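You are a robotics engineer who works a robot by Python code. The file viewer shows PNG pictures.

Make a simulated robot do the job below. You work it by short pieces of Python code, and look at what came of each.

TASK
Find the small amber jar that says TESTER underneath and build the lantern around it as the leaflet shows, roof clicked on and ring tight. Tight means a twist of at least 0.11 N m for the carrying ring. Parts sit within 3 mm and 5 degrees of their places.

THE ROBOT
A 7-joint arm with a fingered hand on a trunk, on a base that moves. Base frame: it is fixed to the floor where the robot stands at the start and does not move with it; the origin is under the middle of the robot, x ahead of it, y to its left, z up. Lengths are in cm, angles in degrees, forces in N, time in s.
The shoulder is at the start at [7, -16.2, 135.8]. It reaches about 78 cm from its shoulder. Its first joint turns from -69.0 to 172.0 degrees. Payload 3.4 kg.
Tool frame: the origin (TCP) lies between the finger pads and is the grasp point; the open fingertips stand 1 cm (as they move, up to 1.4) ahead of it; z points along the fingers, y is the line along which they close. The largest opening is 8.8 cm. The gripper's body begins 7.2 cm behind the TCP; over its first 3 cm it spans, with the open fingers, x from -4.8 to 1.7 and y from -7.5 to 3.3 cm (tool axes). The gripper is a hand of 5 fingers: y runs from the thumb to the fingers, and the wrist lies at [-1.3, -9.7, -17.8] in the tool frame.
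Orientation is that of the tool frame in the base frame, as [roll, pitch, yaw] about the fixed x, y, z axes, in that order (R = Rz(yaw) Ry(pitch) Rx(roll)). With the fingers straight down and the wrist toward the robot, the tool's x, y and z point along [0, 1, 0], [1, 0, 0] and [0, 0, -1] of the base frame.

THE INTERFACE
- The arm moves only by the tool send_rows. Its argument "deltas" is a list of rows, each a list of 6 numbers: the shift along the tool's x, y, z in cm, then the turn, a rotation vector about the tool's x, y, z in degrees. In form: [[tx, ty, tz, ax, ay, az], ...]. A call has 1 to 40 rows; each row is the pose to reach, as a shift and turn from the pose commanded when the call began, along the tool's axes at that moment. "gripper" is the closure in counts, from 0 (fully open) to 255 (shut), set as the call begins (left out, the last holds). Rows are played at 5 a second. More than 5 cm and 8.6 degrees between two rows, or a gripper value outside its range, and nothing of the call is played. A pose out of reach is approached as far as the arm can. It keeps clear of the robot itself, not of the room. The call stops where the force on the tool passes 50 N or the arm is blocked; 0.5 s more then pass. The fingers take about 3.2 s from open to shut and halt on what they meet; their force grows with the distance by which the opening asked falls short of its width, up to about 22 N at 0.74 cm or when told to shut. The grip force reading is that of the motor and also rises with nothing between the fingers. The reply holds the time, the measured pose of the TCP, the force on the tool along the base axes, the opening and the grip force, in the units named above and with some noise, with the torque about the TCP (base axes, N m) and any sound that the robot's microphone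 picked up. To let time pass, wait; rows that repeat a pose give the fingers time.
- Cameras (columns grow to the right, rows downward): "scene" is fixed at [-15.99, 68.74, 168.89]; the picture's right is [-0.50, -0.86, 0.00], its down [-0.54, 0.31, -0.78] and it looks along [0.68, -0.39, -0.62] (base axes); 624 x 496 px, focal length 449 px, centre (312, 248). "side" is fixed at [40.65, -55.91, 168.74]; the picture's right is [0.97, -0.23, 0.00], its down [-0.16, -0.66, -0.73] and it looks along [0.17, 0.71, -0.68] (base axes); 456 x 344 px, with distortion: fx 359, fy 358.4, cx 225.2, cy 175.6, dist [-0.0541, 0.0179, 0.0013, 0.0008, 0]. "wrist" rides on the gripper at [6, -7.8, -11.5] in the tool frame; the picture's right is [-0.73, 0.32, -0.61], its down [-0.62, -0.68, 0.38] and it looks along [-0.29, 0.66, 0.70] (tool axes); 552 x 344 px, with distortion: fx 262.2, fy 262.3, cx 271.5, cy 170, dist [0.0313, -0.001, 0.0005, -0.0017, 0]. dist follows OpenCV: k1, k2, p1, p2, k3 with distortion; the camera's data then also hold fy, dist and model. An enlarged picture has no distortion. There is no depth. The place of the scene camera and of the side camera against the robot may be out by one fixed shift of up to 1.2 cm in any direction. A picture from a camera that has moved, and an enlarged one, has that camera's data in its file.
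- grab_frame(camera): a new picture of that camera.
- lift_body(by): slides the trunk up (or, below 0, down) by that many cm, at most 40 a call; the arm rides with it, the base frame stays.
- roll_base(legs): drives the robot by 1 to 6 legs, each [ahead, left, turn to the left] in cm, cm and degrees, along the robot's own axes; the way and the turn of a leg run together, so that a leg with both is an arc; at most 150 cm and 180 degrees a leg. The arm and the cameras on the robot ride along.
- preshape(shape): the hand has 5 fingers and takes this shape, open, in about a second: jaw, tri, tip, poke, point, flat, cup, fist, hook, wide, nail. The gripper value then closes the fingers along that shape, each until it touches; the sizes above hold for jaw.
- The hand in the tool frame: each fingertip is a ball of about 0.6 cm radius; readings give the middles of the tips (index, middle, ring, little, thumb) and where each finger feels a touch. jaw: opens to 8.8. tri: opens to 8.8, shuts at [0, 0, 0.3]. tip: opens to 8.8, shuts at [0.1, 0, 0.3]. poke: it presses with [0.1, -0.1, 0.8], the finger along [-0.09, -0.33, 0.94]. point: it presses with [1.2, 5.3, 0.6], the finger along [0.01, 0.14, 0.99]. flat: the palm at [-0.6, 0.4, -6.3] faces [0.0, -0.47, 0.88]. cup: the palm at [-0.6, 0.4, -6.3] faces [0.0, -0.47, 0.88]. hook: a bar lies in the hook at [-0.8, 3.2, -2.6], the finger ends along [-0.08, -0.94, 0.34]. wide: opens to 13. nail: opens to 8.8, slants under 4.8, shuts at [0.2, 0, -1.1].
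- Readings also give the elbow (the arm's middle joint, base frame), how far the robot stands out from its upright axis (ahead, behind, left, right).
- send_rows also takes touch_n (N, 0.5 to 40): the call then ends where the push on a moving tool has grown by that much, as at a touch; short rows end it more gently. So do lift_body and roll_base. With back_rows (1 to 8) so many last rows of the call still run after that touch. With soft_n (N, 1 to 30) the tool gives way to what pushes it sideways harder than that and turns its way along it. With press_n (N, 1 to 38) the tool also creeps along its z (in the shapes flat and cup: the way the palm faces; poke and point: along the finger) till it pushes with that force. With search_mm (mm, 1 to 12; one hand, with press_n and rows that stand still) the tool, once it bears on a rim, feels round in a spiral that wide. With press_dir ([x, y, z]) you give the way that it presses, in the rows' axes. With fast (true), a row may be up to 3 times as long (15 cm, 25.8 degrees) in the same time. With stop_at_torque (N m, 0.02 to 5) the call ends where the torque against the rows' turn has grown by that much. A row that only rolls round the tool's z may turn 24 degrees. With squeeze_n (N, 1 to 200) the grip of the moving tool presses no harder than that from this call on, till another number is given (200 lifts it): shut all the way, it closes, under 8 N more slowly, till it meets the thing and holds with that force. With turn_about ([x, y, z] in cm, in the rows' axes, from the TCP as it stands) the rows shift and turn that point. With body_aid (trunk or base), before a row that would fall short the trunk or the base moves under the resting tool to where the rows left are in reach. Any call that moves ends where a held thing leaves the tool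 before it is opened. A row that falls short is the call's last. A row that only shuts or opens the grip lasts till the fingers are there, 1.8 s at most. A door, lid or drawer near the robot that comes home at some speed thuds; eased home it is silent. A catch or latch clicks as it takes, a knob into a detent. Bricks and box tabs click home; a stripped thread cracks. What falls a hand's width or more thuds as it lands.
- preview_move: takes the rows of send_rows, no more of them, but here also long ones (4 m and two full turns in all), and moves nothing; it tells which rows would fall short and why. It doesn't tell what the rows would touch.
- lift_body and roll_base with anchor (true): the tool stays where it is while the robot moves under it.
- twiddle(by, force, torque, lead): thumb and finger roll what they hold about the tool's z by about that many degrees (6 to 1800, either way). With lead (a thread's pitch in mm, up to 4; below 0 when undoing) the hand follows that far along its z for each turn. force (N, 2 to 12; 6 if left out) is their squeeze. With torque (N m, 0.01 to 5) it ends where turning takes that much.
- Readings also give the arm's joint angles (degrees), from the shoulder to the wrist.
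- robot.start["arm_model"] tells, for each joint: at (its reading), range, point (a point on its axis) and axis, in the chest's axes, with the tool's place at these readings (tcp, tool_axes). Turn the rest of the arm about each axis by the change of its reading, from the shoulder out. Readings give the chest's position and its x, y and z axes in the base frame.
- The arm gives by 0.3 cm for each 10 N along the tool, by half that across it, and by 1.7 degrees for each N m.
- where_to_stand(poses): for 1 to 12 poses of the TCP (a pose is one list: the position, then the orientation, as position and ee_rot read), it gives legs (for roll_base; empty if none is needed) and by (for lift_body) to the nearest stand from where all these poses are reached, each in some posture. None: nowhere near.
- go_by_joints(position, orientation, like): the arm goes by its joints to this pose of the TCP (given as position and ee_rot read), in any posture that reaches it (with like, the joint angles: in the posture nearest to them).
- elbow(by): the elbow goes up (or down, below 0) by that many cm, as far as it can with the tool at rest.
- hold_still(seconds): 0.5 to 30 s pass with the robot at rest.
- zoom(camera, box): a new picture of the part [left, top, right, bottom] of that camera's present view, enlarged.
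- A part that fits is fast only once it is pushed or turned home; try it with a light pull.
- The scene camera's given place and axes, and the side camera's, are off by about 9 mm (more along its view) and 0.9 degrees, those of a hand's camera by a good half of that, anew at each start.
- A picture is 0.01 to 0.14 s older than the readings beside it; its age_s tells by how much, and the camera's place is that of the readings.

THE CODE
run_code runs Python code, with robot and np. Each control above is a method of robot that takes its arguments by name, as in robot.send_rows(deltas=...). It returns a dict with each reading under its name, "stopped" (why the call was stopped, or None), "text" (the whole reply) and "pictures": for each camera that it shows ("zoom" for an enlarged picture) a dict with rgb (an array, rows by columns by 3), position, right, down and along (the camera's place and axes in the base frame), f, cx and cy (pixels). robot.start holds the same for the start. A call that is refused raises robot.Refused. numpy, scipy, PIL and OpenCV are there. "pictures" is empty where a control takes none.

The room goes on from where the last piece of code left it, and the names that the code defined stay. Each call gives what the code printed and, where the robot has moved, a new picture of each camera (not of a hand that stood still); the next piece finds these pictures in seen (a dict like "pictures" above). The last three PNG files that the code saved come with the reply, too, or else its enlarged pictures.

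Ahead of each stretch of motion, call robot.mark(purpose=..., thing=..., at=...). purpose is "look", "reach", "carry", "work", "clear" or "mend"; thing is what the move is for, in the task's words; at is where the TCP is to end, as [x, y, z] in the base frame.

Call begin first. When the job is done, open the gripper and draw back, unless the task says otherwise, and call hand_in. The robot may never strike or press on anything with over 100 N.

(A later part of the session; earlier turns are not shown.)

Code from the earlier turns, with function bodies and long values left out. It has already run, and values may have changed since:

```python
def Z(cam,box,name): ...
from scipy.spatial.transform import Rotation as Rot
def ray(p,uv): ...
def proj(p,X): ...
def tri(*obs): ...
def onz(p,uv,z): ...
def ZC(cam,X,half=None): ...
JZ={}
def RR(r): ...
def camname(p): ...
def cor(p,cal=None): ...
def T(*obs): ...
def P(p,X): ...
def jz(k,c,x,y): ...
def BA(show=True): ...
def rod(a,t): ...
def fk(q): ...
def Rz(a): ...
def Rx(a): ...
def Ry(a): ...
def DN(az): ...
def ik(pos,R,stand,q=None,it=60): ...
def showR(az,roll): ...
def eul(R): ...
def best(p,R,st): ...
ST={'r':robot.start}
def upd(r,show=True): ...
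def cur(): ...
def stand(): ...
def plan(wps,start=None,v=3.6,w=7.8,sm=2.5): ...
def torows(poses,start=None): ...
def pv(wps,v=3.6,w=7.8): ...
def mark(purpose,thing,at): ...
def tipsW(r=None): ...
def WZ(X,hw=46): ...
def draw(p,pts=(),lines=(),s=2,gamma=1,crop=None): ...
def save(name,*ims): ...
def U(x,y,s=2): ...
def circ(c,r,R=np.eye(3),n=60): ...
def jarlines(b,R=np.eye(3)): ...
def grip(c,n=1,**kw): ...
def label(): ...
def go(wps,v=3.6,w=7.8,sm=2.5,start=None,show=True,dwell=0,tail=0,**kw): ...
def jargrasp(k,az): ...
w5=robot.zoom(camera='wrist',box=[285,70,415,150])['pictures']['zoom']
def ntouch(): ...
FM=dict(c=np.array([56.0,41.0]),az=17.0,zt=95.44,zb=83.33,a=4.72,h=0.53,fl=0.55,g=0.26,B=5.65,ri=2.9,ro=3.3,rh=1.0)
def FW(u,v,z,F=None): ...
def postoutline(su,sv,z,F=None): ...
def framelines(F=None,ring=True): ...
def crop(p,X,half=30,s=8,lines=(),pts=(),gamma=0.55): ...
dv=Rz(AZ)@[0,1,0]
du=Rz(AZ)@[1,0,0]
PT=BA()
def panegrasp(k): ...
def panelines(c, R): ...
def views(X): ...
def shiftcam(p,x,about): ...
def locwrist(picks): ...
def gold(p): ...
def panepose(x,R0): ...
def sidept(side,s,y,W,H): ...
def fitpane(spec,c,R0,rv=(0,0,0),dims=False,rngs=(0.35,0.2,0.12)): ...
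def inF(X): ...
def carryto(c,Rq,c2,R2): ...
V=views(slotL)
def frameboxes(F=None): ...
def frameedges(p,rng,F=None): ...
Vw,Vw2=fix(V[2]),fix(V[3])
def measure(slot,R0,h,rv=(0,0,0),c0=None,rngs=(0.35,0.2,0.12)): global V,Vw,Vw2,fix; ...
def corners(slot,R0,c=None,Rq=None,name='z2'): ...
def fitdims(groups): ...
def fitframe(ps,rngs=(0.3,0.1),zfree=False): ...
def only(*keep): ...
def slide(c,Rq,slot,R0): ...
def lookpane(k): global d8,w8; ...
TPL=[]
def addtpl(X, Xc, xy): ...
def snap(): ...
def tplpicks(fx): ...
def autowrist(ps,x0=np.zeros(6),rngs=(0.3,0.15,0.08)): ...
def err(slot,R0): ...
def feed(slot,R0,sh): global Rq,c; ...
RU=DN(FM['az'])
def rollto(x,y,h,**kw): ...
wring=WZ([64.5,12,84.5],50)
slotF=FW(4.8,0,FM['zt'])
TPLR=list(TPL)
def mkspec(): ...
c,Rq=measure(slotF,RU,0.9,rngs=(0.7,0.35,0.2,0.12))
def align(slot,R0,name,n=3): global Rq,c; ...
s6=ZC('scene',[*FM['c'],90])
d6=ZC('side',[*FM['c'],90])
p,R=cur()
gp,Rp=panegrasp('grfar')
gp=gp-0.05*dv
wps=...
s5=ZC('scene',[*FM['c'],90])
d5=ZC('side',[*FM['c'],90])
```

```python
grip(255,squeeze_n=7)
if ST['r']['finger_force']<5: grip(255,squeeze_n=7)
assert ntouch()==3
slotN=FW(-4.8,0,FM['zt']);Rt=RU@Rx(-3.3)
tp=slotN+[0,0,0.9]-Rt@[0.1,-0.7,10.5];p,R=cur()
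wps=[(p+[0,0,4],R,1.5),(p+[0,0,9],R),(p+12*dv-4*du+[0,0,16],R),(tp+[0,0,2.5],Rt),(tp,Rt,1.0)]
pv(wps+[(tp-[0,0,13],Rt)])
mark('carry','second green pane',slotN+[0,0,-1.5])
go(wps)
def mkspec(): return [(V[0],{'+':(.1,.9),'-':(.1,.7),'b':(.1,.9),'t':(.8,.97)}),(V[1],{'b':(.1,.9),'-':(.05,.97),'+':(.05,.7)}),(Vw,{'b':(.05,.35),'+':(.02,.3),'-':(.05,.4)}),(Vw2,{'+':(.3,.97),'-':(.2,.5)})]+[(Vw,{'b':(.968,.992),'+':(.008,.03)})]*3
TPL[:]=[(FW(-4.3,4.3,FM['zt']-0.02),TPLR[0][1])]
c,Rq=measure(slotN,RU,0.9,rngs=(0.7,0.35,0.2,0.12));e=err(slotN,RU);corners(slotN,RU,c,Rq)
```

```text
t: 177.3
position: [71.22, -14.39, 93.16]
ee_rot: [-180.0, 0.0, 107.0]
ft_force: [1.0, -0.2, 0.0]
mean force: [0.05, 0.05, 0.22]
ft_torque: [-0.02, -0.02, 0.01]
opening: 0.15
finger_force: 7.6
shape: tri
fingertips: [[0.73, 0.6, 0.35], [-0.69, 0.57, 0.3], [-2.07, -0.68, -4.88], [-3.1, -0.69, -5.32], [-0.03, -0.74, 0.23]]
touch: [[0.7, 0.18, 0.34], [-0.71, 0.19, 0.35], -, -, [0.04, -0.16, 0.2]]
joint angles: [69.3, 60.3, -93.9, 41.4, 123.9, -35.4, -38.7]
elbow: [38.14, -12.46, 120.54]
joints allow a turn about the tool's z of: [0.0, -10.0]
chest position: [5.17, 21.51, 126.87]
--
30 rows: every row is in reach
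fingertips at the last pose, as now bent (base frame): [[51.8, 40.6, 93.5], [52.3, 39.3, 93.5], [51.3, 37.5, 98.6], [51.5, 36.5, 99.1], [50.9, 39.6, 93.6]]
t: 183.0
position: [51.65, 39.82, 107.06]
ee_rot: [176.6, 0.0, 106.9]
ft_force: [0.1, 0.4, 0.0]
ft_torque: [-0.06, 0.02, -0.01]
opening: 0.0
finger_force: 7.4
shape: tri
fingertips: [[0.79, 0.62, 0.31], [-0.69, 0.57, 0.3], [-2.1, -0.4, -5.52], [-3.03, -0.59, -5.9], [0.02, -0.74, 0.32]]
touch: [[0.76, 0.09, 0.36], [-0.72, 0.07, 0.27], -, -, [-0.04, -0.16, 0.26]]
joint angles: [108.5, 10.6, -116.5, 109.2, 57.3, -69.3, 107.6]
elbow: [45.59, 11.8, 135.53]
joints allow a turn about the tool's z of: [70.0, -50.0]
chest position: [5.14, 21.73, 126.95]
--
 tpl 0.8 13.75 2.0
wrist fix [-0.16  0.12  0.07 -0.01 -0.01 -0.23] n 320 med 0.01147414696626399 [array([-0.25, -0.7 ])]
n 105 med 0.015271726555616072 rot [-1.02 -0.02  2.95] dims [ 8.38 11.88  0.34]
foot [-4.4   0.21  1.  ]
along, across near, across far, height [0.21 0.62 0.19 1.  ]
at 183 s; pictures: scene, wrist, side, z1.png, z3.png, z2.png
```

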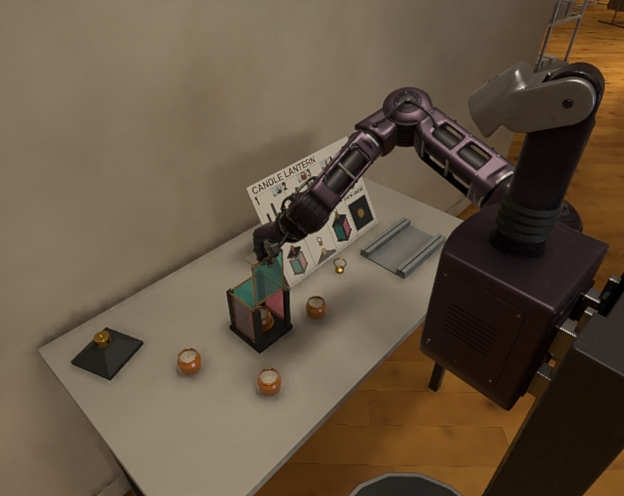

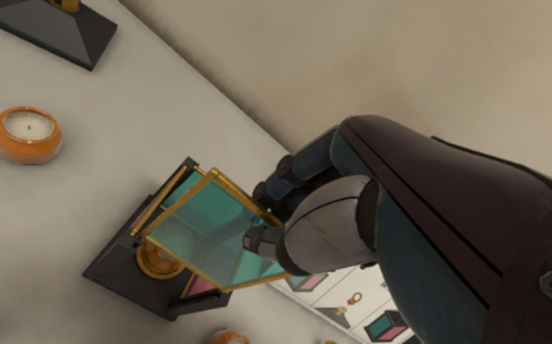

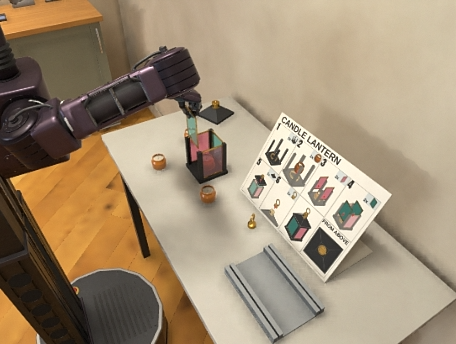

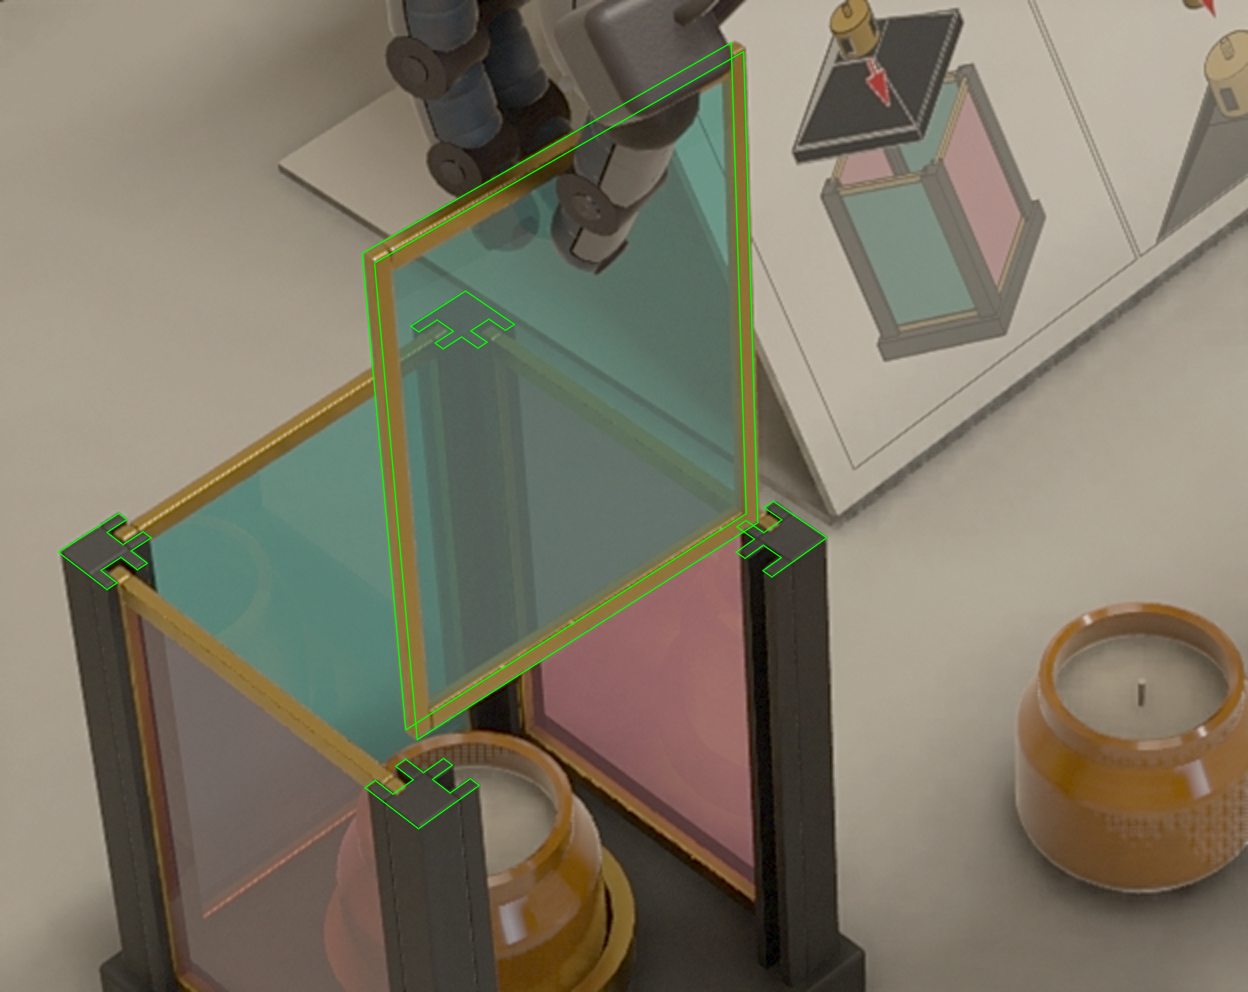

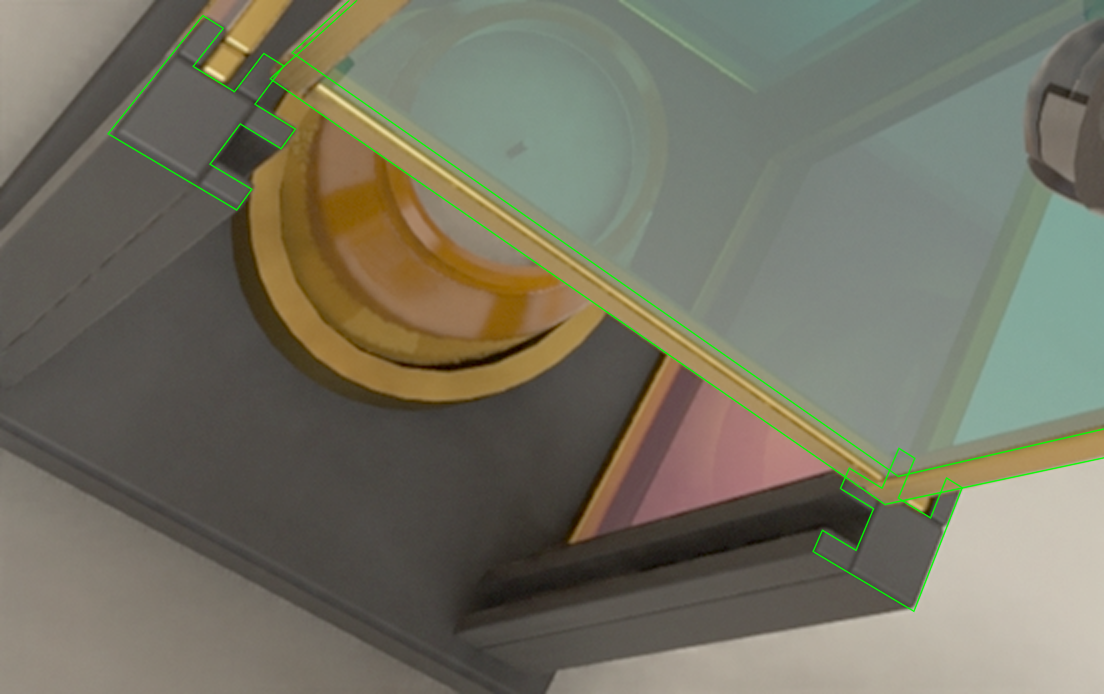

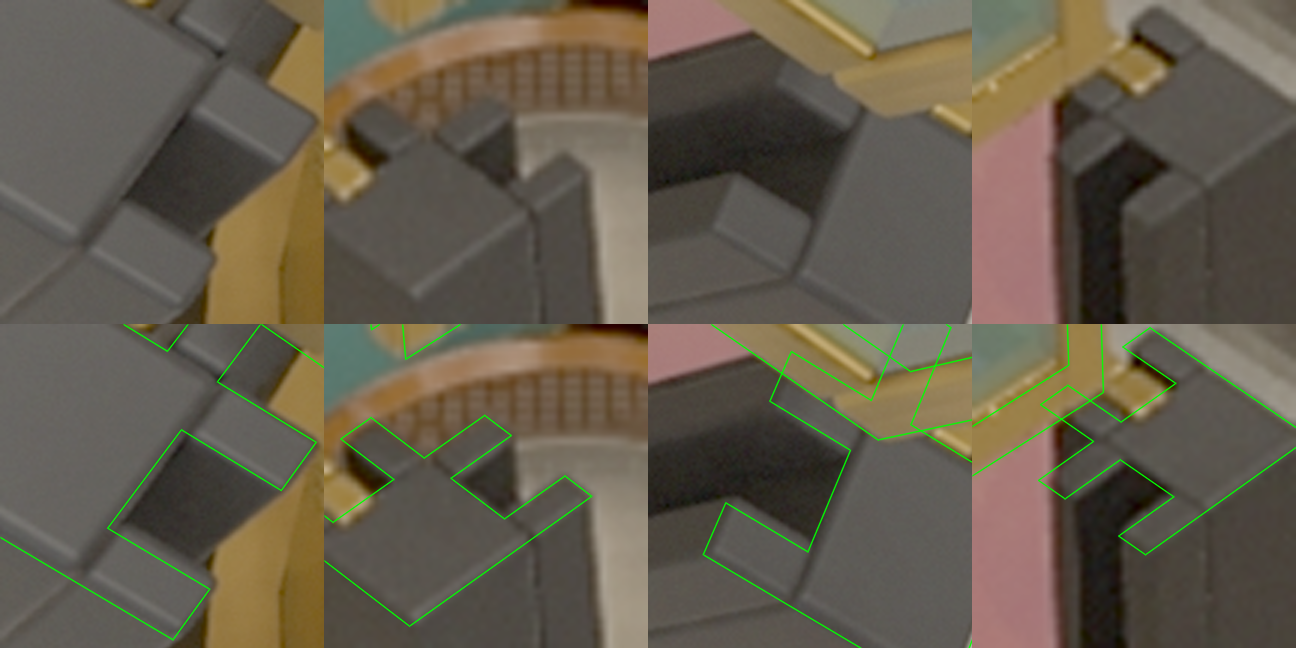

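```python
TPL.clear();addtpl(FW(-4.3,4.3,FM['zt']-0.02),slotN+4.2*RU[:,0],(219,59))
align(slotN,RU,'second green pane',3)
```

```text
tpl 0.54 3.25 -17.0
wrist fix [-0.2  -0.13  0.01 -0.08 -0.02  0.02] n 301 med 0.006563829368911157 []
n 108 med 0.01172648355146421 rot [-0.23  0.32 -0.18] dims [ 8.38 11.88  0.34]
foot [-4.73  0.12  0.15]
along, across near, across far, height [0.12 0.05 0.08 0.13]
 tpl 0.63 6.0 6.5
wrist fix [-0.07  0.12  0.06 -0.1   0.02  0.03] n 301 med 0.006690923149089247 []
n 114 med 0.016311565192780673 rot [-0.02  0.37 -0.12] dims [ 8.38 11.88  0.34]
foot [-4.83  0.08  0.17]
along, across near, across far, height [ 0.08 -0.04 -0.02  0.15]
t: 187.7
position: [51.23, 39.29, 104.86]
ee_rot: [177.7, -0.2, 109.8]
ft_force: [-0.6, -1.4, -1.7]
ft_torque: [-0.02, 0.03, 0.01]
opening: 0.0
finger_force: 7.0
shape: tri
fingertips: [[0.79, 0.62, 0.31], [-0.69, 0.57, 0.3], [-2.1, -0.4, -5.52], [-3.03, -0.59, -5.9], [0.02, -0.74, 0.32]]
touch: [[0.8, 0.14, 0.22], [-0.68, 0.04, 0.37], -, -, [0.01, -0.23, 0.34]]
joint angles: [105.7, 11.8, -117.7, 109.7, 54.1, -66.9, 106.2]
elbow: [45.52, 11.61, 134.15]
joints allow a turn about the tool's z of: [80.0, -50.0]
chest position: [5.16, 21.73, 126.95]
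--
 tpl 0.77 2.0 -2.5
wrist fix [-0.1  -0.01  0.14 -0.11  0.08 -0.15] n 309 med 0.006873679704156139 [array([ 0.14, -0.29])]
n 101 med 0.01613841767113737 rot [-0.31  0.36  0.1 ] dims [ 8.38 11.88  0.34]
foot [-4.85 -0.02 -1.11]
along, across near, across far, height [-0.02 -0.04 -0.05 -1.14]
at 188 s; pictures: scene, wrist, side, z2.png
```

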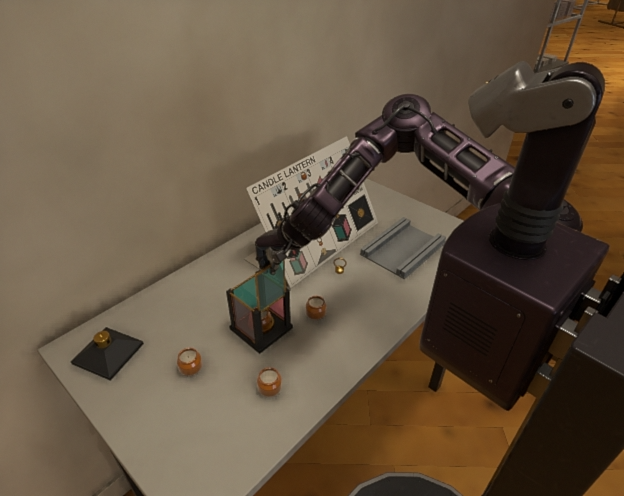

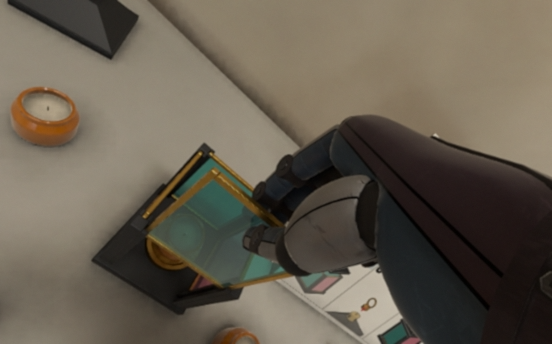

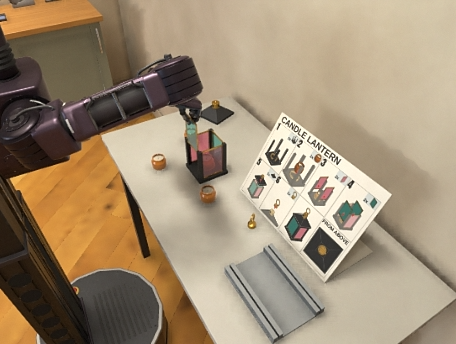

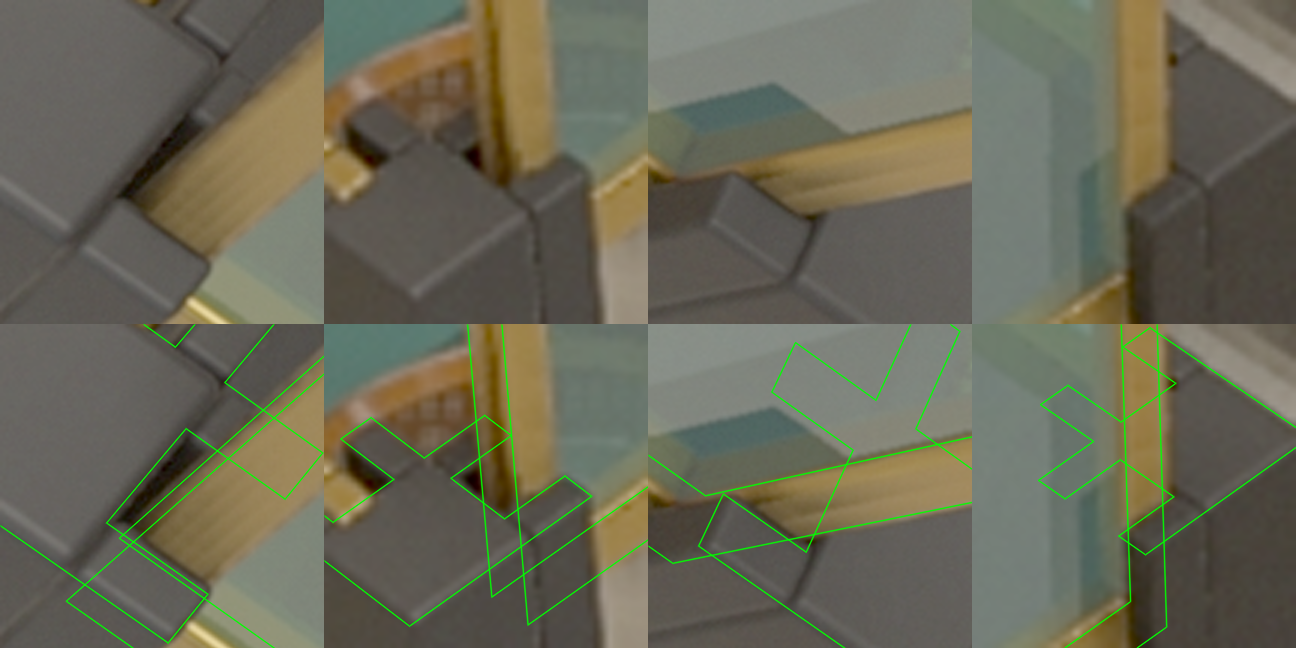

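```python
slide(c,Rq,slotN,RU)
s6=ZC('scene',[*FM['c'],90]);d6=ZC('side',[*FM['c'],90]);fitframe([s6,d6]);save('z1',draw(s6,lines=panelines(slotN+[0,0,-12.0],RU)+framelines(ring=False),gamma=.6))
RM=dict(B=5.72,h1=1.05,t=1.8,h2=4.05,kr=1.6,h3=6.1,h4=7.1,sr=0.25)
def rooflines(c,R):
    # c: middle of the underside, R: z up
    sq=lambda b,h:np.array([c+R@[x*b,y*b,h] for x,y in[(1,1),(1,-1),(-1,-1),(-1,1),(1,1)]])
    return [sq(RM['B'],0),sq(RM['B'],RM['h1']),sq(RM['t'],RM['h2'])]+[circ(c+R[:,2]*RM[h],RM[r],R) for h,r in[('h2','kr'),('h3','kr'),('h3','sr'),('h4','sr')]]
rc=np.r_[(PT['roof-+']+PT['roof+-'])[:2]/2,82.1];print(rc,PT['stud'])
rs=ZC('scene',rc+[0,0,3]);rd=ZC('side',rc+[0,0,3]);L=rooflines(rc,Rz(37.4))
save('z2',draw(rs,lines=L,gamma=.6)[200:800,250:1000],draw(rd,lines=L,gamma=.6)[100:600,200:750]);save('z3',draw(w5,lines=L,gamma=.6))
```

```text
t: 193.6
position: [51.28, 39.4, 93.96]
ee_rot: [178.1, 0.1, 109.9]
ft_force: [0.5, 0.3, 1.0]
ft_torque: [-0.01, 0.02, 0.01]
opening: 0.0
finger_force: 6.8
shape: tri
fingertips: [[0.83, 0.6, 0.39], [-0.67, 0.47, 0.45], [-2.1, -0.4, -5.52], [-3.03, -0.59, -5.9], [0.0, -0.63, 0.14]]
touch: [[0.79, 0.22, 0.36], [-0.74, 0.07, 0.29], -, -, [0.0, -0.11, 0.3]]
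joint angles: [87.1, 10.8, -118.9, 101.4, 37.6, -67.5, 107.3]
elbow: [46.34, 12.0, 124.16]
joints allow a turn about the tool's z of: [90.0, -60.0]
chest position: [5.25, 21.77, 127.1]
stopped in row 27: the force on the tool changed by as much as was asked; the commanded pose now lies on the row's line, as far along as the tool got
--
expected z 93.97620798828645
frame moved [ 0.    0.   -0.08  0.  ] n 206 med 0.009044160170575934
[66.81 76.02 82.1 ] [66.81 76.03 89.22]
at 194 s; pictures: scene, wrist, side, z1.png, z2.png, z3.png
```

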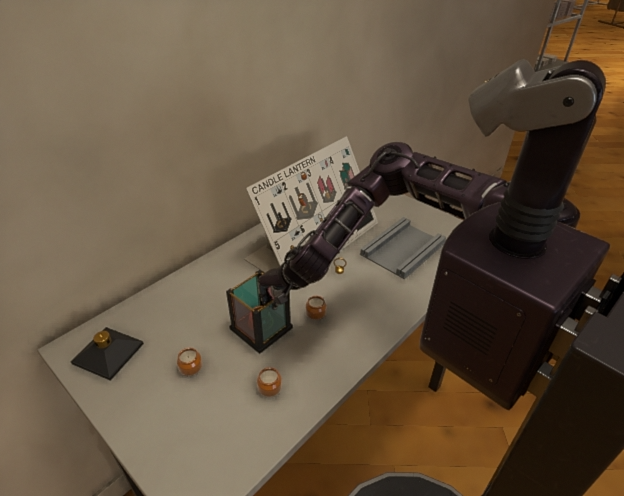

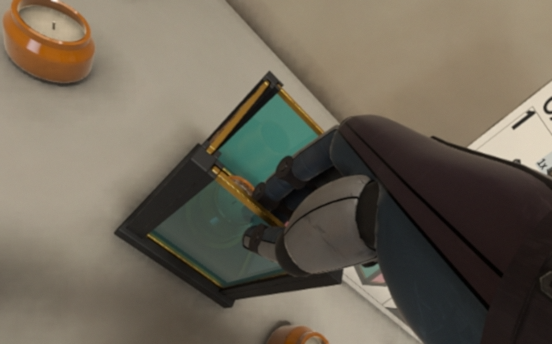

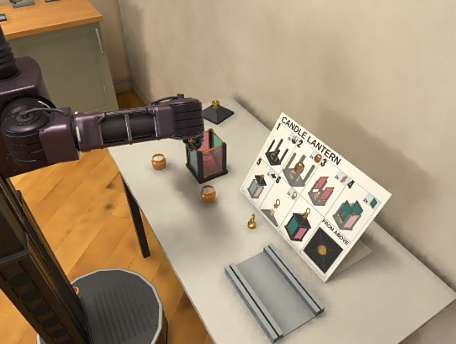

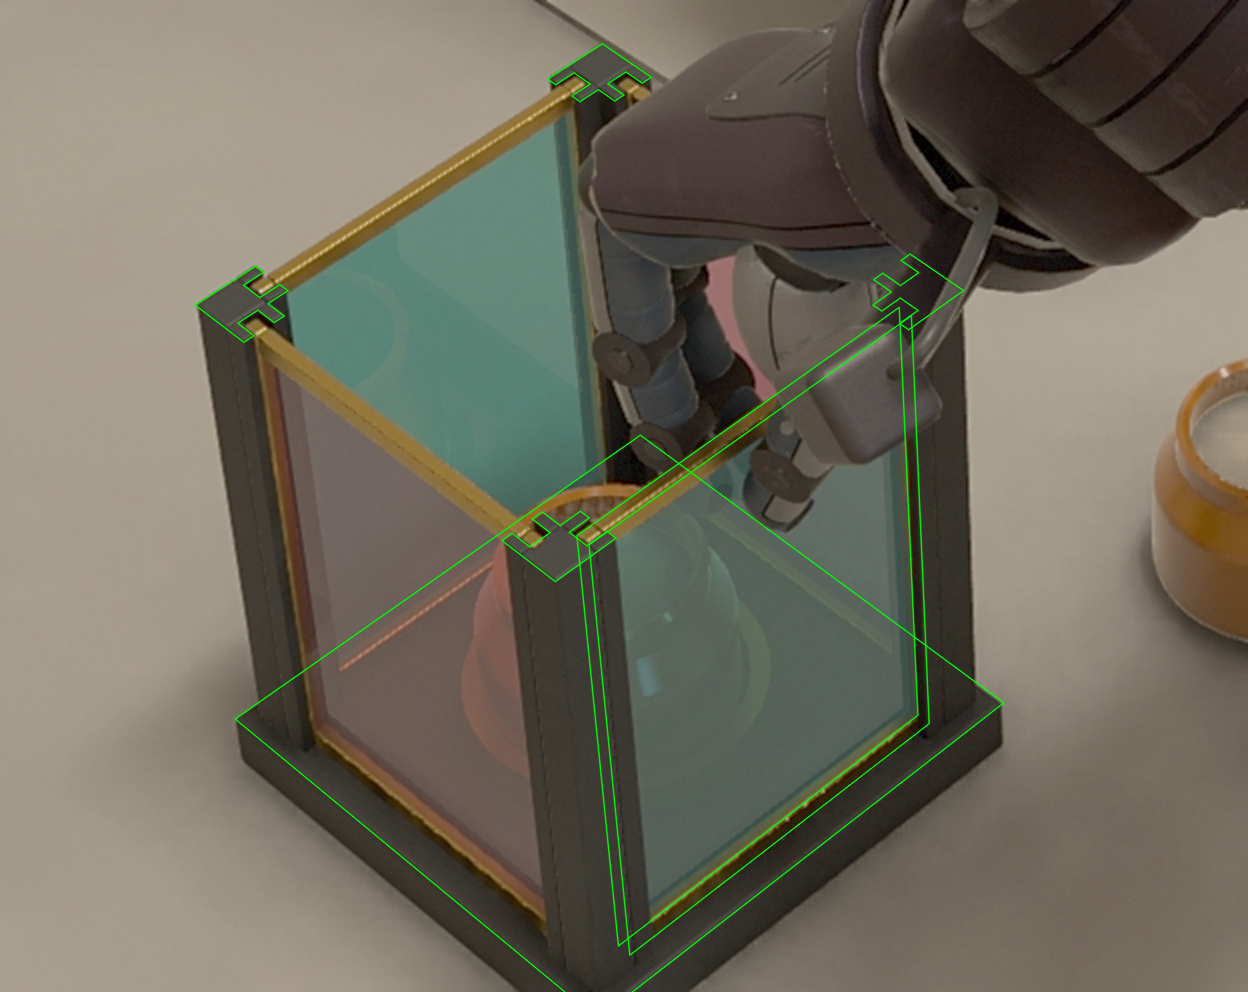

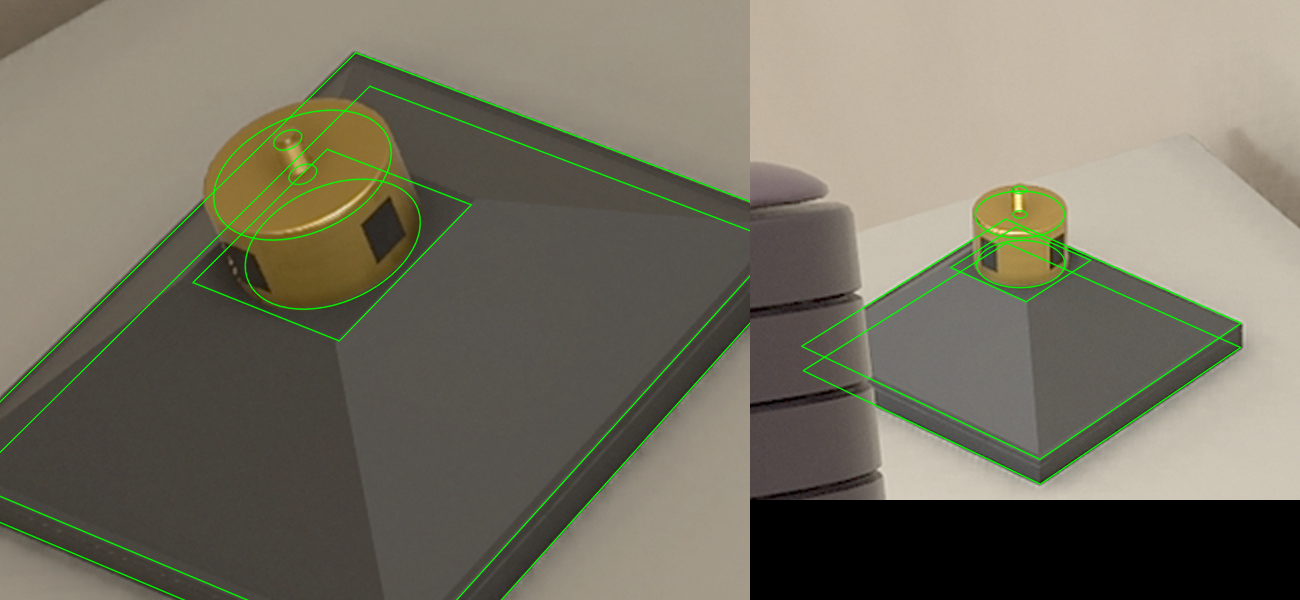

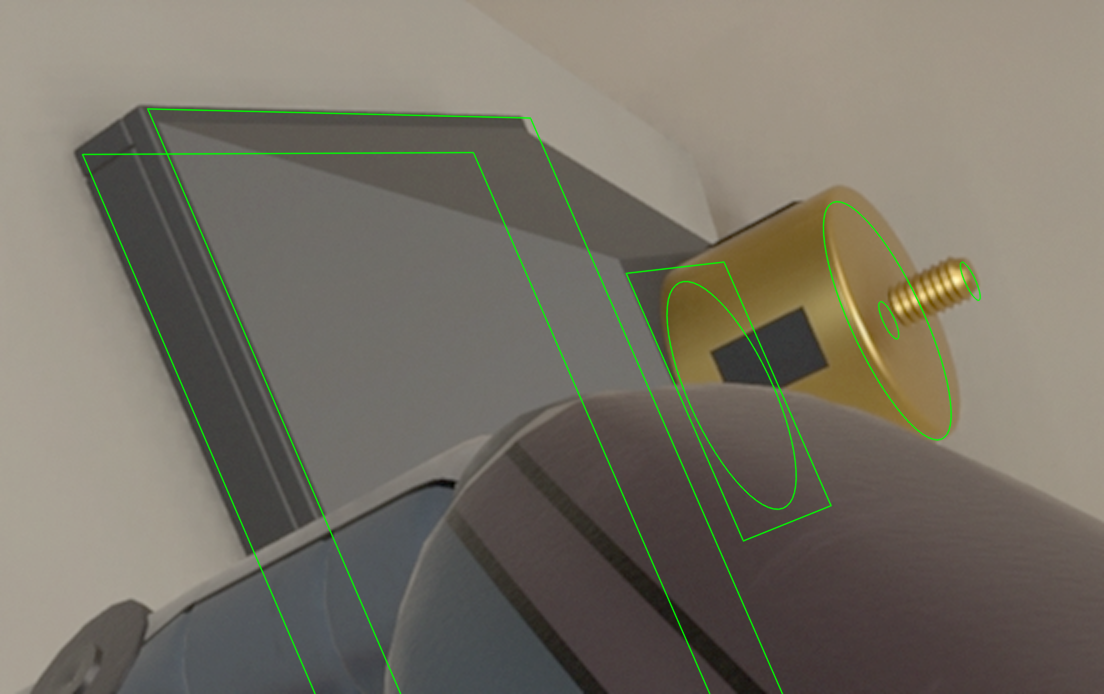

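```python
RM.update(kr=1.7,h3=6.25,h4=7.15,t=1.85,h2=4.1)
def ringlines(c,R):
    G=GM
    return [circ(c,G['r'],R),circ(c+R[:,2]*G['h'],G['r'],R)]+[circ(c+R[:,2]*G['hc'],G['R']+s*G['t'],R@Rx(90)) for s in(1,-1)]
GM=dict(r=1.3,h=1.15,hc=2.9,R=1.7,t=0.24)
top,er=T(jz('ring','scene',590,108),jz('ring','side',592,548));print(top,er)
a=onz(cor(JZ['ring','scene']),jz('ring','scene',519,157)[1],85.0);b=onz(cor(JZ['ring','scene']),jz('ring','scene',661,165)[1],85.0);print(a,b,np.degrees(np.arctan2(*(a-b)[1::-1])))
gc=np.r_[(a+b)[:2]/2,82.1];gaz=np.degrees(np.arctan2(*(a-b)[1::-1]));L=ringlines(gc,Rz(gaz))
save('z1',crop(JZ['ring','scene'],gc+[0,0,2.2],65,4,L,gamma=.8)[0],crop(JZ['ring','side'],gc+[0,0,2.2],65,4,L,gamma=.8)[0]);save('z2',draw(wring,lines=L,gamma=.8))
for st in [(13.8,33.5,45,127),(12.5,35.5,42,127),(11,35,48,127),(14.5,35,38,127)]:
    print(st,[round(best(p_,DN(a),st)[0]) for p_,a in[([66.8,76,87.5],45),([66.8,76,87.5],57),([66.8,76,102],50),([56,41,101],120),([64.5,12,83],-30),([64.5,12,83],0)]],[round(best([56,41,102],DN(a),st)[0]) for a in range(30,240,30)])
```

```text
[64.59 12.01 86.94] 0.06149210908643382
[65.87 13.17 85.  ] [63.93 10.36 85.  ] 55.46368638137018
(13.8, 33.5, 45, 127) [26, 24, 23, 24, 22, 18] [-44, 1, 12, 23, 10, -6, -16]
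(12.5, 35.5, 42, 127) [25, 23, 24, 27, 28, 22] [-24, 4, 15, 26, 7, -11, -17]
(11, 35, 48, 127) [28, 25, 24, 29, 19, 8] [-16, 6, 17, 28, 7, -29, -30]
(14.5, 35, 38, 127) [22, 20, 24, 24, 26, 32] [-37, 2, 12, 24, 10, 0, -10]
at 194 s; pictures: z1.png, z2.png
```

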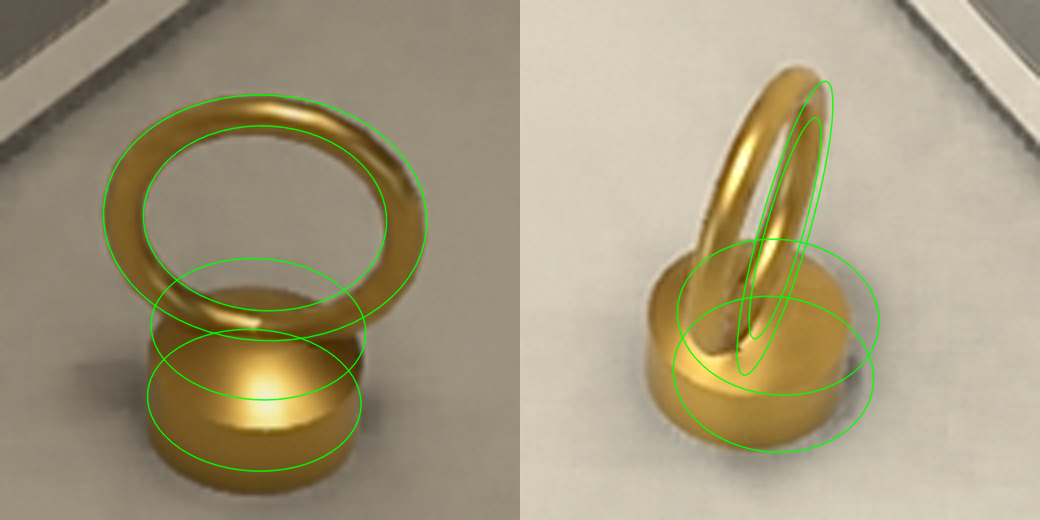

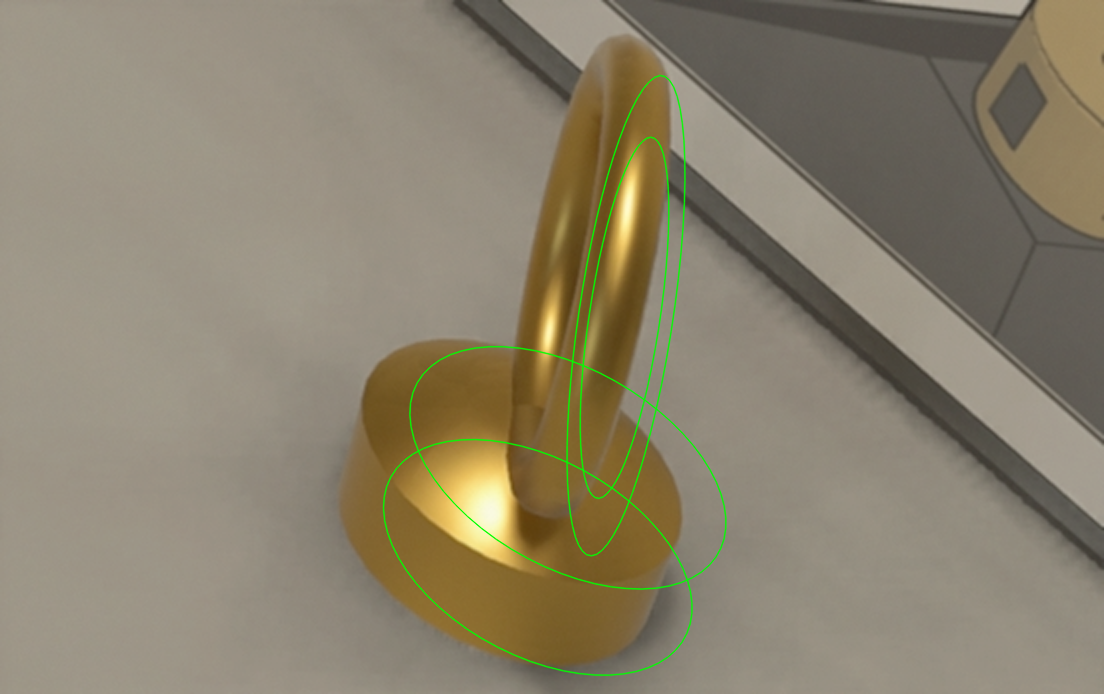

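```python
GM.update(h=1.05,hc=3.2,t=0.27);gc=np.array([64.58,12.0,82.1])
p,R=cur()
mark('clear','second green pane',p+[0,0,7])
upd(robot.send_rows(deltas=[[0]*6],gripper=185),False)
go([(p+[0,0,3],R,2),(p+[0,0,7],R),(p+[7,-1,7.5],DN(19))],show=False)
gr=rc+[0,0,5.45];Rr=DN(45)
mark('reach','roof',gr)
rollto(12.5,35.5,42)
wps=[(gr+[0,0,11],Rr),(gr+[0,0,5],Rr,2.5)];pv(wps+[(gr,Rr)])
go(wps,gripper=95)
w9=WZ(rc+[0,0,4],130);save('z1',draw(w9,tipsW(),lines=rooflines(rc,Rz(37.4)),gamma=.6))
s5=ZC('scene',[*FM['c'],90]);d5=ZC('side',[*FM['c'],90]);F1=fitframe([s5,d5]);save('z2',draw(s5,gamma=.6,s=1),draw(d5,gamma=.6,s=1))
```

```text
t: 199.2
position: [52.19, 75.09, 101.25]
ee_rot: [-180.0, 0.1, 136.7]
ft_force: [-0.2, 0.1, 0.6]
ft_torque: [-0.01, 0.01, -0.01]
opening: 2.53
finger_force: 0.0
shape: tri
fingertips: [[0.71, 1.79, 0.25], [-0.77, 1.75, 0.39], [-2.11, -0.63, -4.64], [-3.0, -0.68, -5.19], [0.01, -1.94, 0.22]]
joint angles: [96.5, 15.2, -114.9, 93.3, 54.6, -60.2, 89.7]
elbow: [54.69, 44.51, 129.13]
chest position: [12.66, 35.59, 127.02]
--
11 rows: every row is in reach
fingertips at the last pose, as now bent (base frame): [[67.6, 77.6, 87.4], [68.6, 76.6, 87.3], [67.9, 74.0, 92.4], [68.4, 73.3, 92.9], [65.5, 74.5, 87.5]]
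t: 201.4
position: [66.68, 75.91, 92.58]
ee_rot: [-179.7, 0.1, 135.2]
ft_force: [0.2, 0.8, 0.5]
ft_torque: [0.03, 0.0, -0.01]
opening: 5.4
finger_force: 0.1
shape: tri
fingertips: [[0.66, 3.35, 0.33], [-0.76, 3.42, 0.35], [-2.11, -0.63, -4.64], [-3.0, -0.68, -5.19], [0.02, -3.4, 0.23]]
joint angles: [81.7, 12.6, -114.9, 51.6, 66.2, -37.8, 57.6]
elbow: [54.01, 44.99, 121.27]
joints allow a turn about the tool's z of: [40.0, -10.0]
chest position: [12.73, 35.57, 126.96]
--
frame moved [ 0.01 -0.   -0.02 -0.  ] n 249 med 0.011112778184873547
at 201 s; pictures: scene, wrist, side, z1.png, z2.png
```

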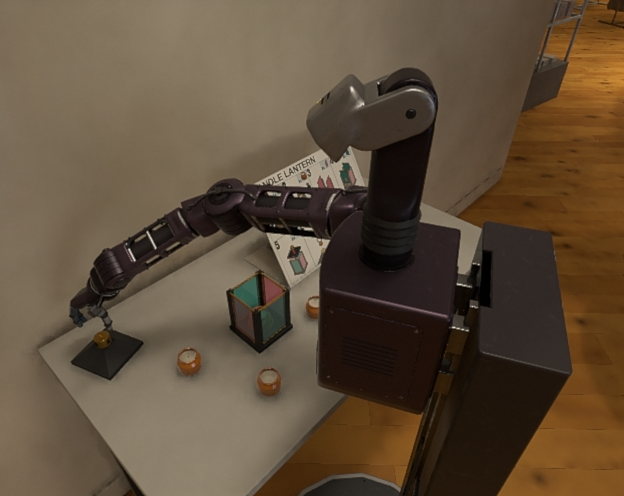

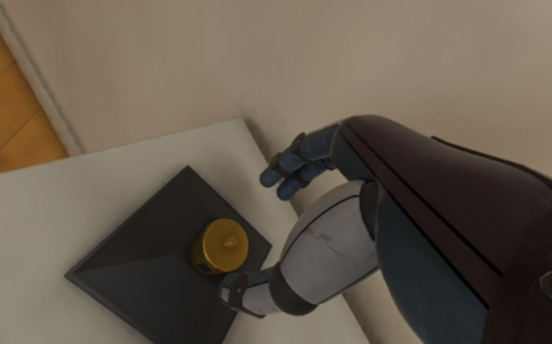

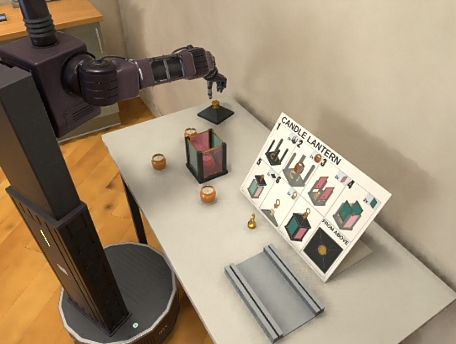

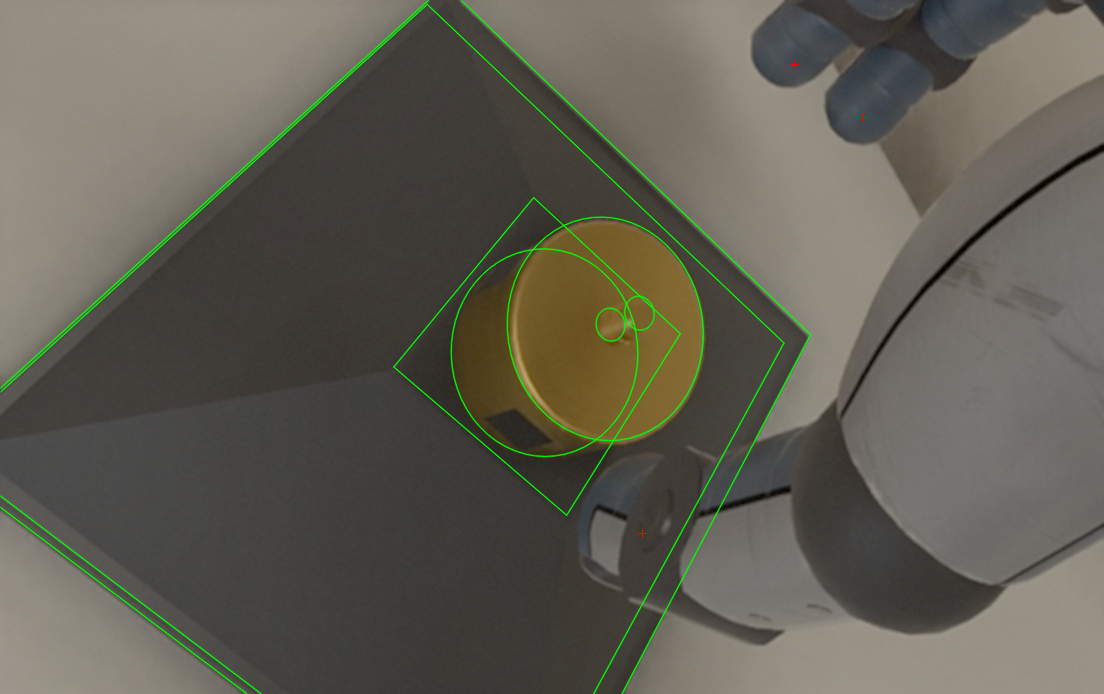

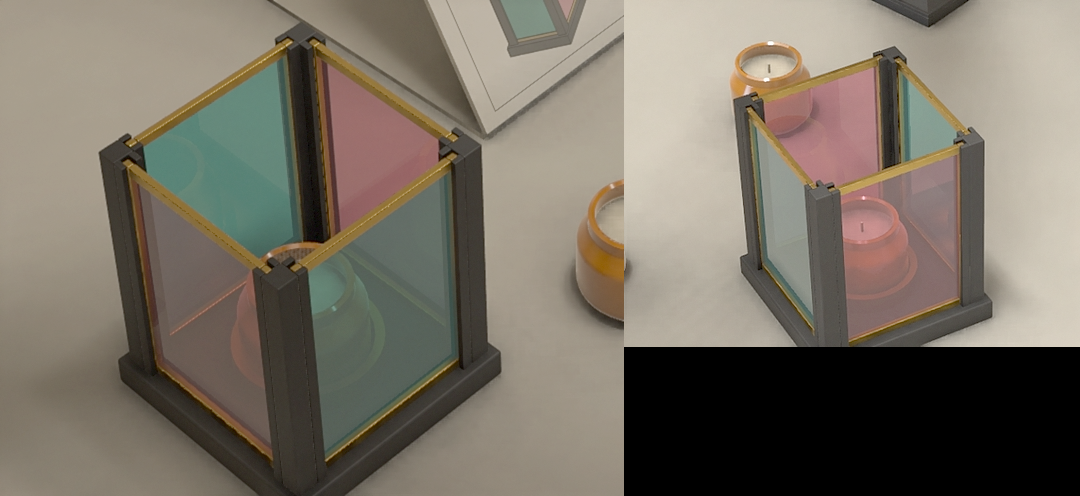

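```python
go([(gr+Rr@[-0.05,-0.08,0],Rr)],v=1.3,sm=2,gripper=122,show=False)
grip(255,squeeze_n=12)
GR=cur()
if ntouch()==3:
    D=Rz(FM['az']+90-37.4);rt=np.array([*FM['c'],FM['zt']+0.9]);tp=rt+D@(GR[0]-rc);Rt=D@GR[1]
    wps=[(GR[0]+[0,0,3],GR[1],1.5),(GR[0]+[0,0,9],GR[1]),(GR[0]+[-3,-10,17],Rz(20)@GR[1]),(tp+[0,0,2.7],Rt),(tp,Rt,1.0)]
    pv(wps)
    mark('carry','roof',tp-[0,0,1.7])
    go(wps,v=3.2,w=6.5)
    RRf=Rz(FM['az'])
    def roofviews():
        return ZC('scene',[*FM['c'],96]),ZC('side',[*FM['c'],96]),robot.zoom(camera='wrist',box=[20,100,400,344])['pictures']['zoom']
    V=roofviews();L=rooflines(rt,RRf)
    save('z1',draw(V[0],lines=L,gamma=.6));save('z2',draw(V[1],lines=L,gamma=.6));save('z3',draw(V[2],lines=L,gamma=.6))
```

```text
t: 204.8
position: [67.0, 75.94, 87.68]
ee_rot: [179.8, 0.0, 134.7]
ft_force: [-1.1, -0.6, -0.2]
mean force: [-0.04, 0.05, 0.11]
ft_torque: [-0.02, 0.03, 0.02]
opening: 2.56
finger_force: 8.1
shape: tri
fingertips: [[0.79, 1.56, 0.46], [-0.77, 1.57, 0.46], [-2.07, -0.63, -4.99], [-2.97, -0.73, -5.52], [-0.04, -2.36, 0.22]]
touch: [[0.63, 1.17, 0.4], [-0.61, 1.22, 0.44], -, -, [0.06, -2.03, 0.27]]
joint angles: [74.0, 8.0, -113.3, 38.9, 67.0, -32.4, 52.3]
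elbow: [51.4, 46.89, 117.55]
joints allow a turn about the tool's z of: [30.0, -10.0]
chest position: [12.71, 35.57, 126.96]
--
20 rows: every row is in reach
fingertips at the last pose, as now bent (base frame): [[54.7, 42.2, 101.4], [56.0, 42.8, 101.5], [58.2, 41.4, 106.8], [59.1, 41.7, 107.3], [57.0, 38.9, 101.6]]
t: 210.2
position: [56.21, 41.1, 101.74]
ee_rot: [179.7, -0.2, -155.8]
ft_force: [0.6, 0.1, -0.8]
ft_torque: [0.02, 0.01, 0.04]
opening: 2.28
finger_force: 11.6
shape: tri
fingertips: [[0.64, 1.44, 0.38], [-0.85, 1.47, 0.34], [-2.12, -0.37, -5.55], [-3.12, -0.42, -5.96], [-0.13, -2.43, 0.26]]
touch: [[0.64, 1.25, 0.34], [-0.76, 1.23, 0.41], -, -, [-0.18, -2.1, 0.27]]
joint angles: [102.6, 85.1, -119.6, 119.8, 111.8, -47.5, -51.6]
elbow: [52.9, 9.18, 126.93]
joints allow a turn about the tool's z of: [60.0, -120.0]
chest position: [12.69, 35.27, 127.1]
--
at 210 s; pictures: scene, wrist, side, z1.png, z2.png, z3.png
```

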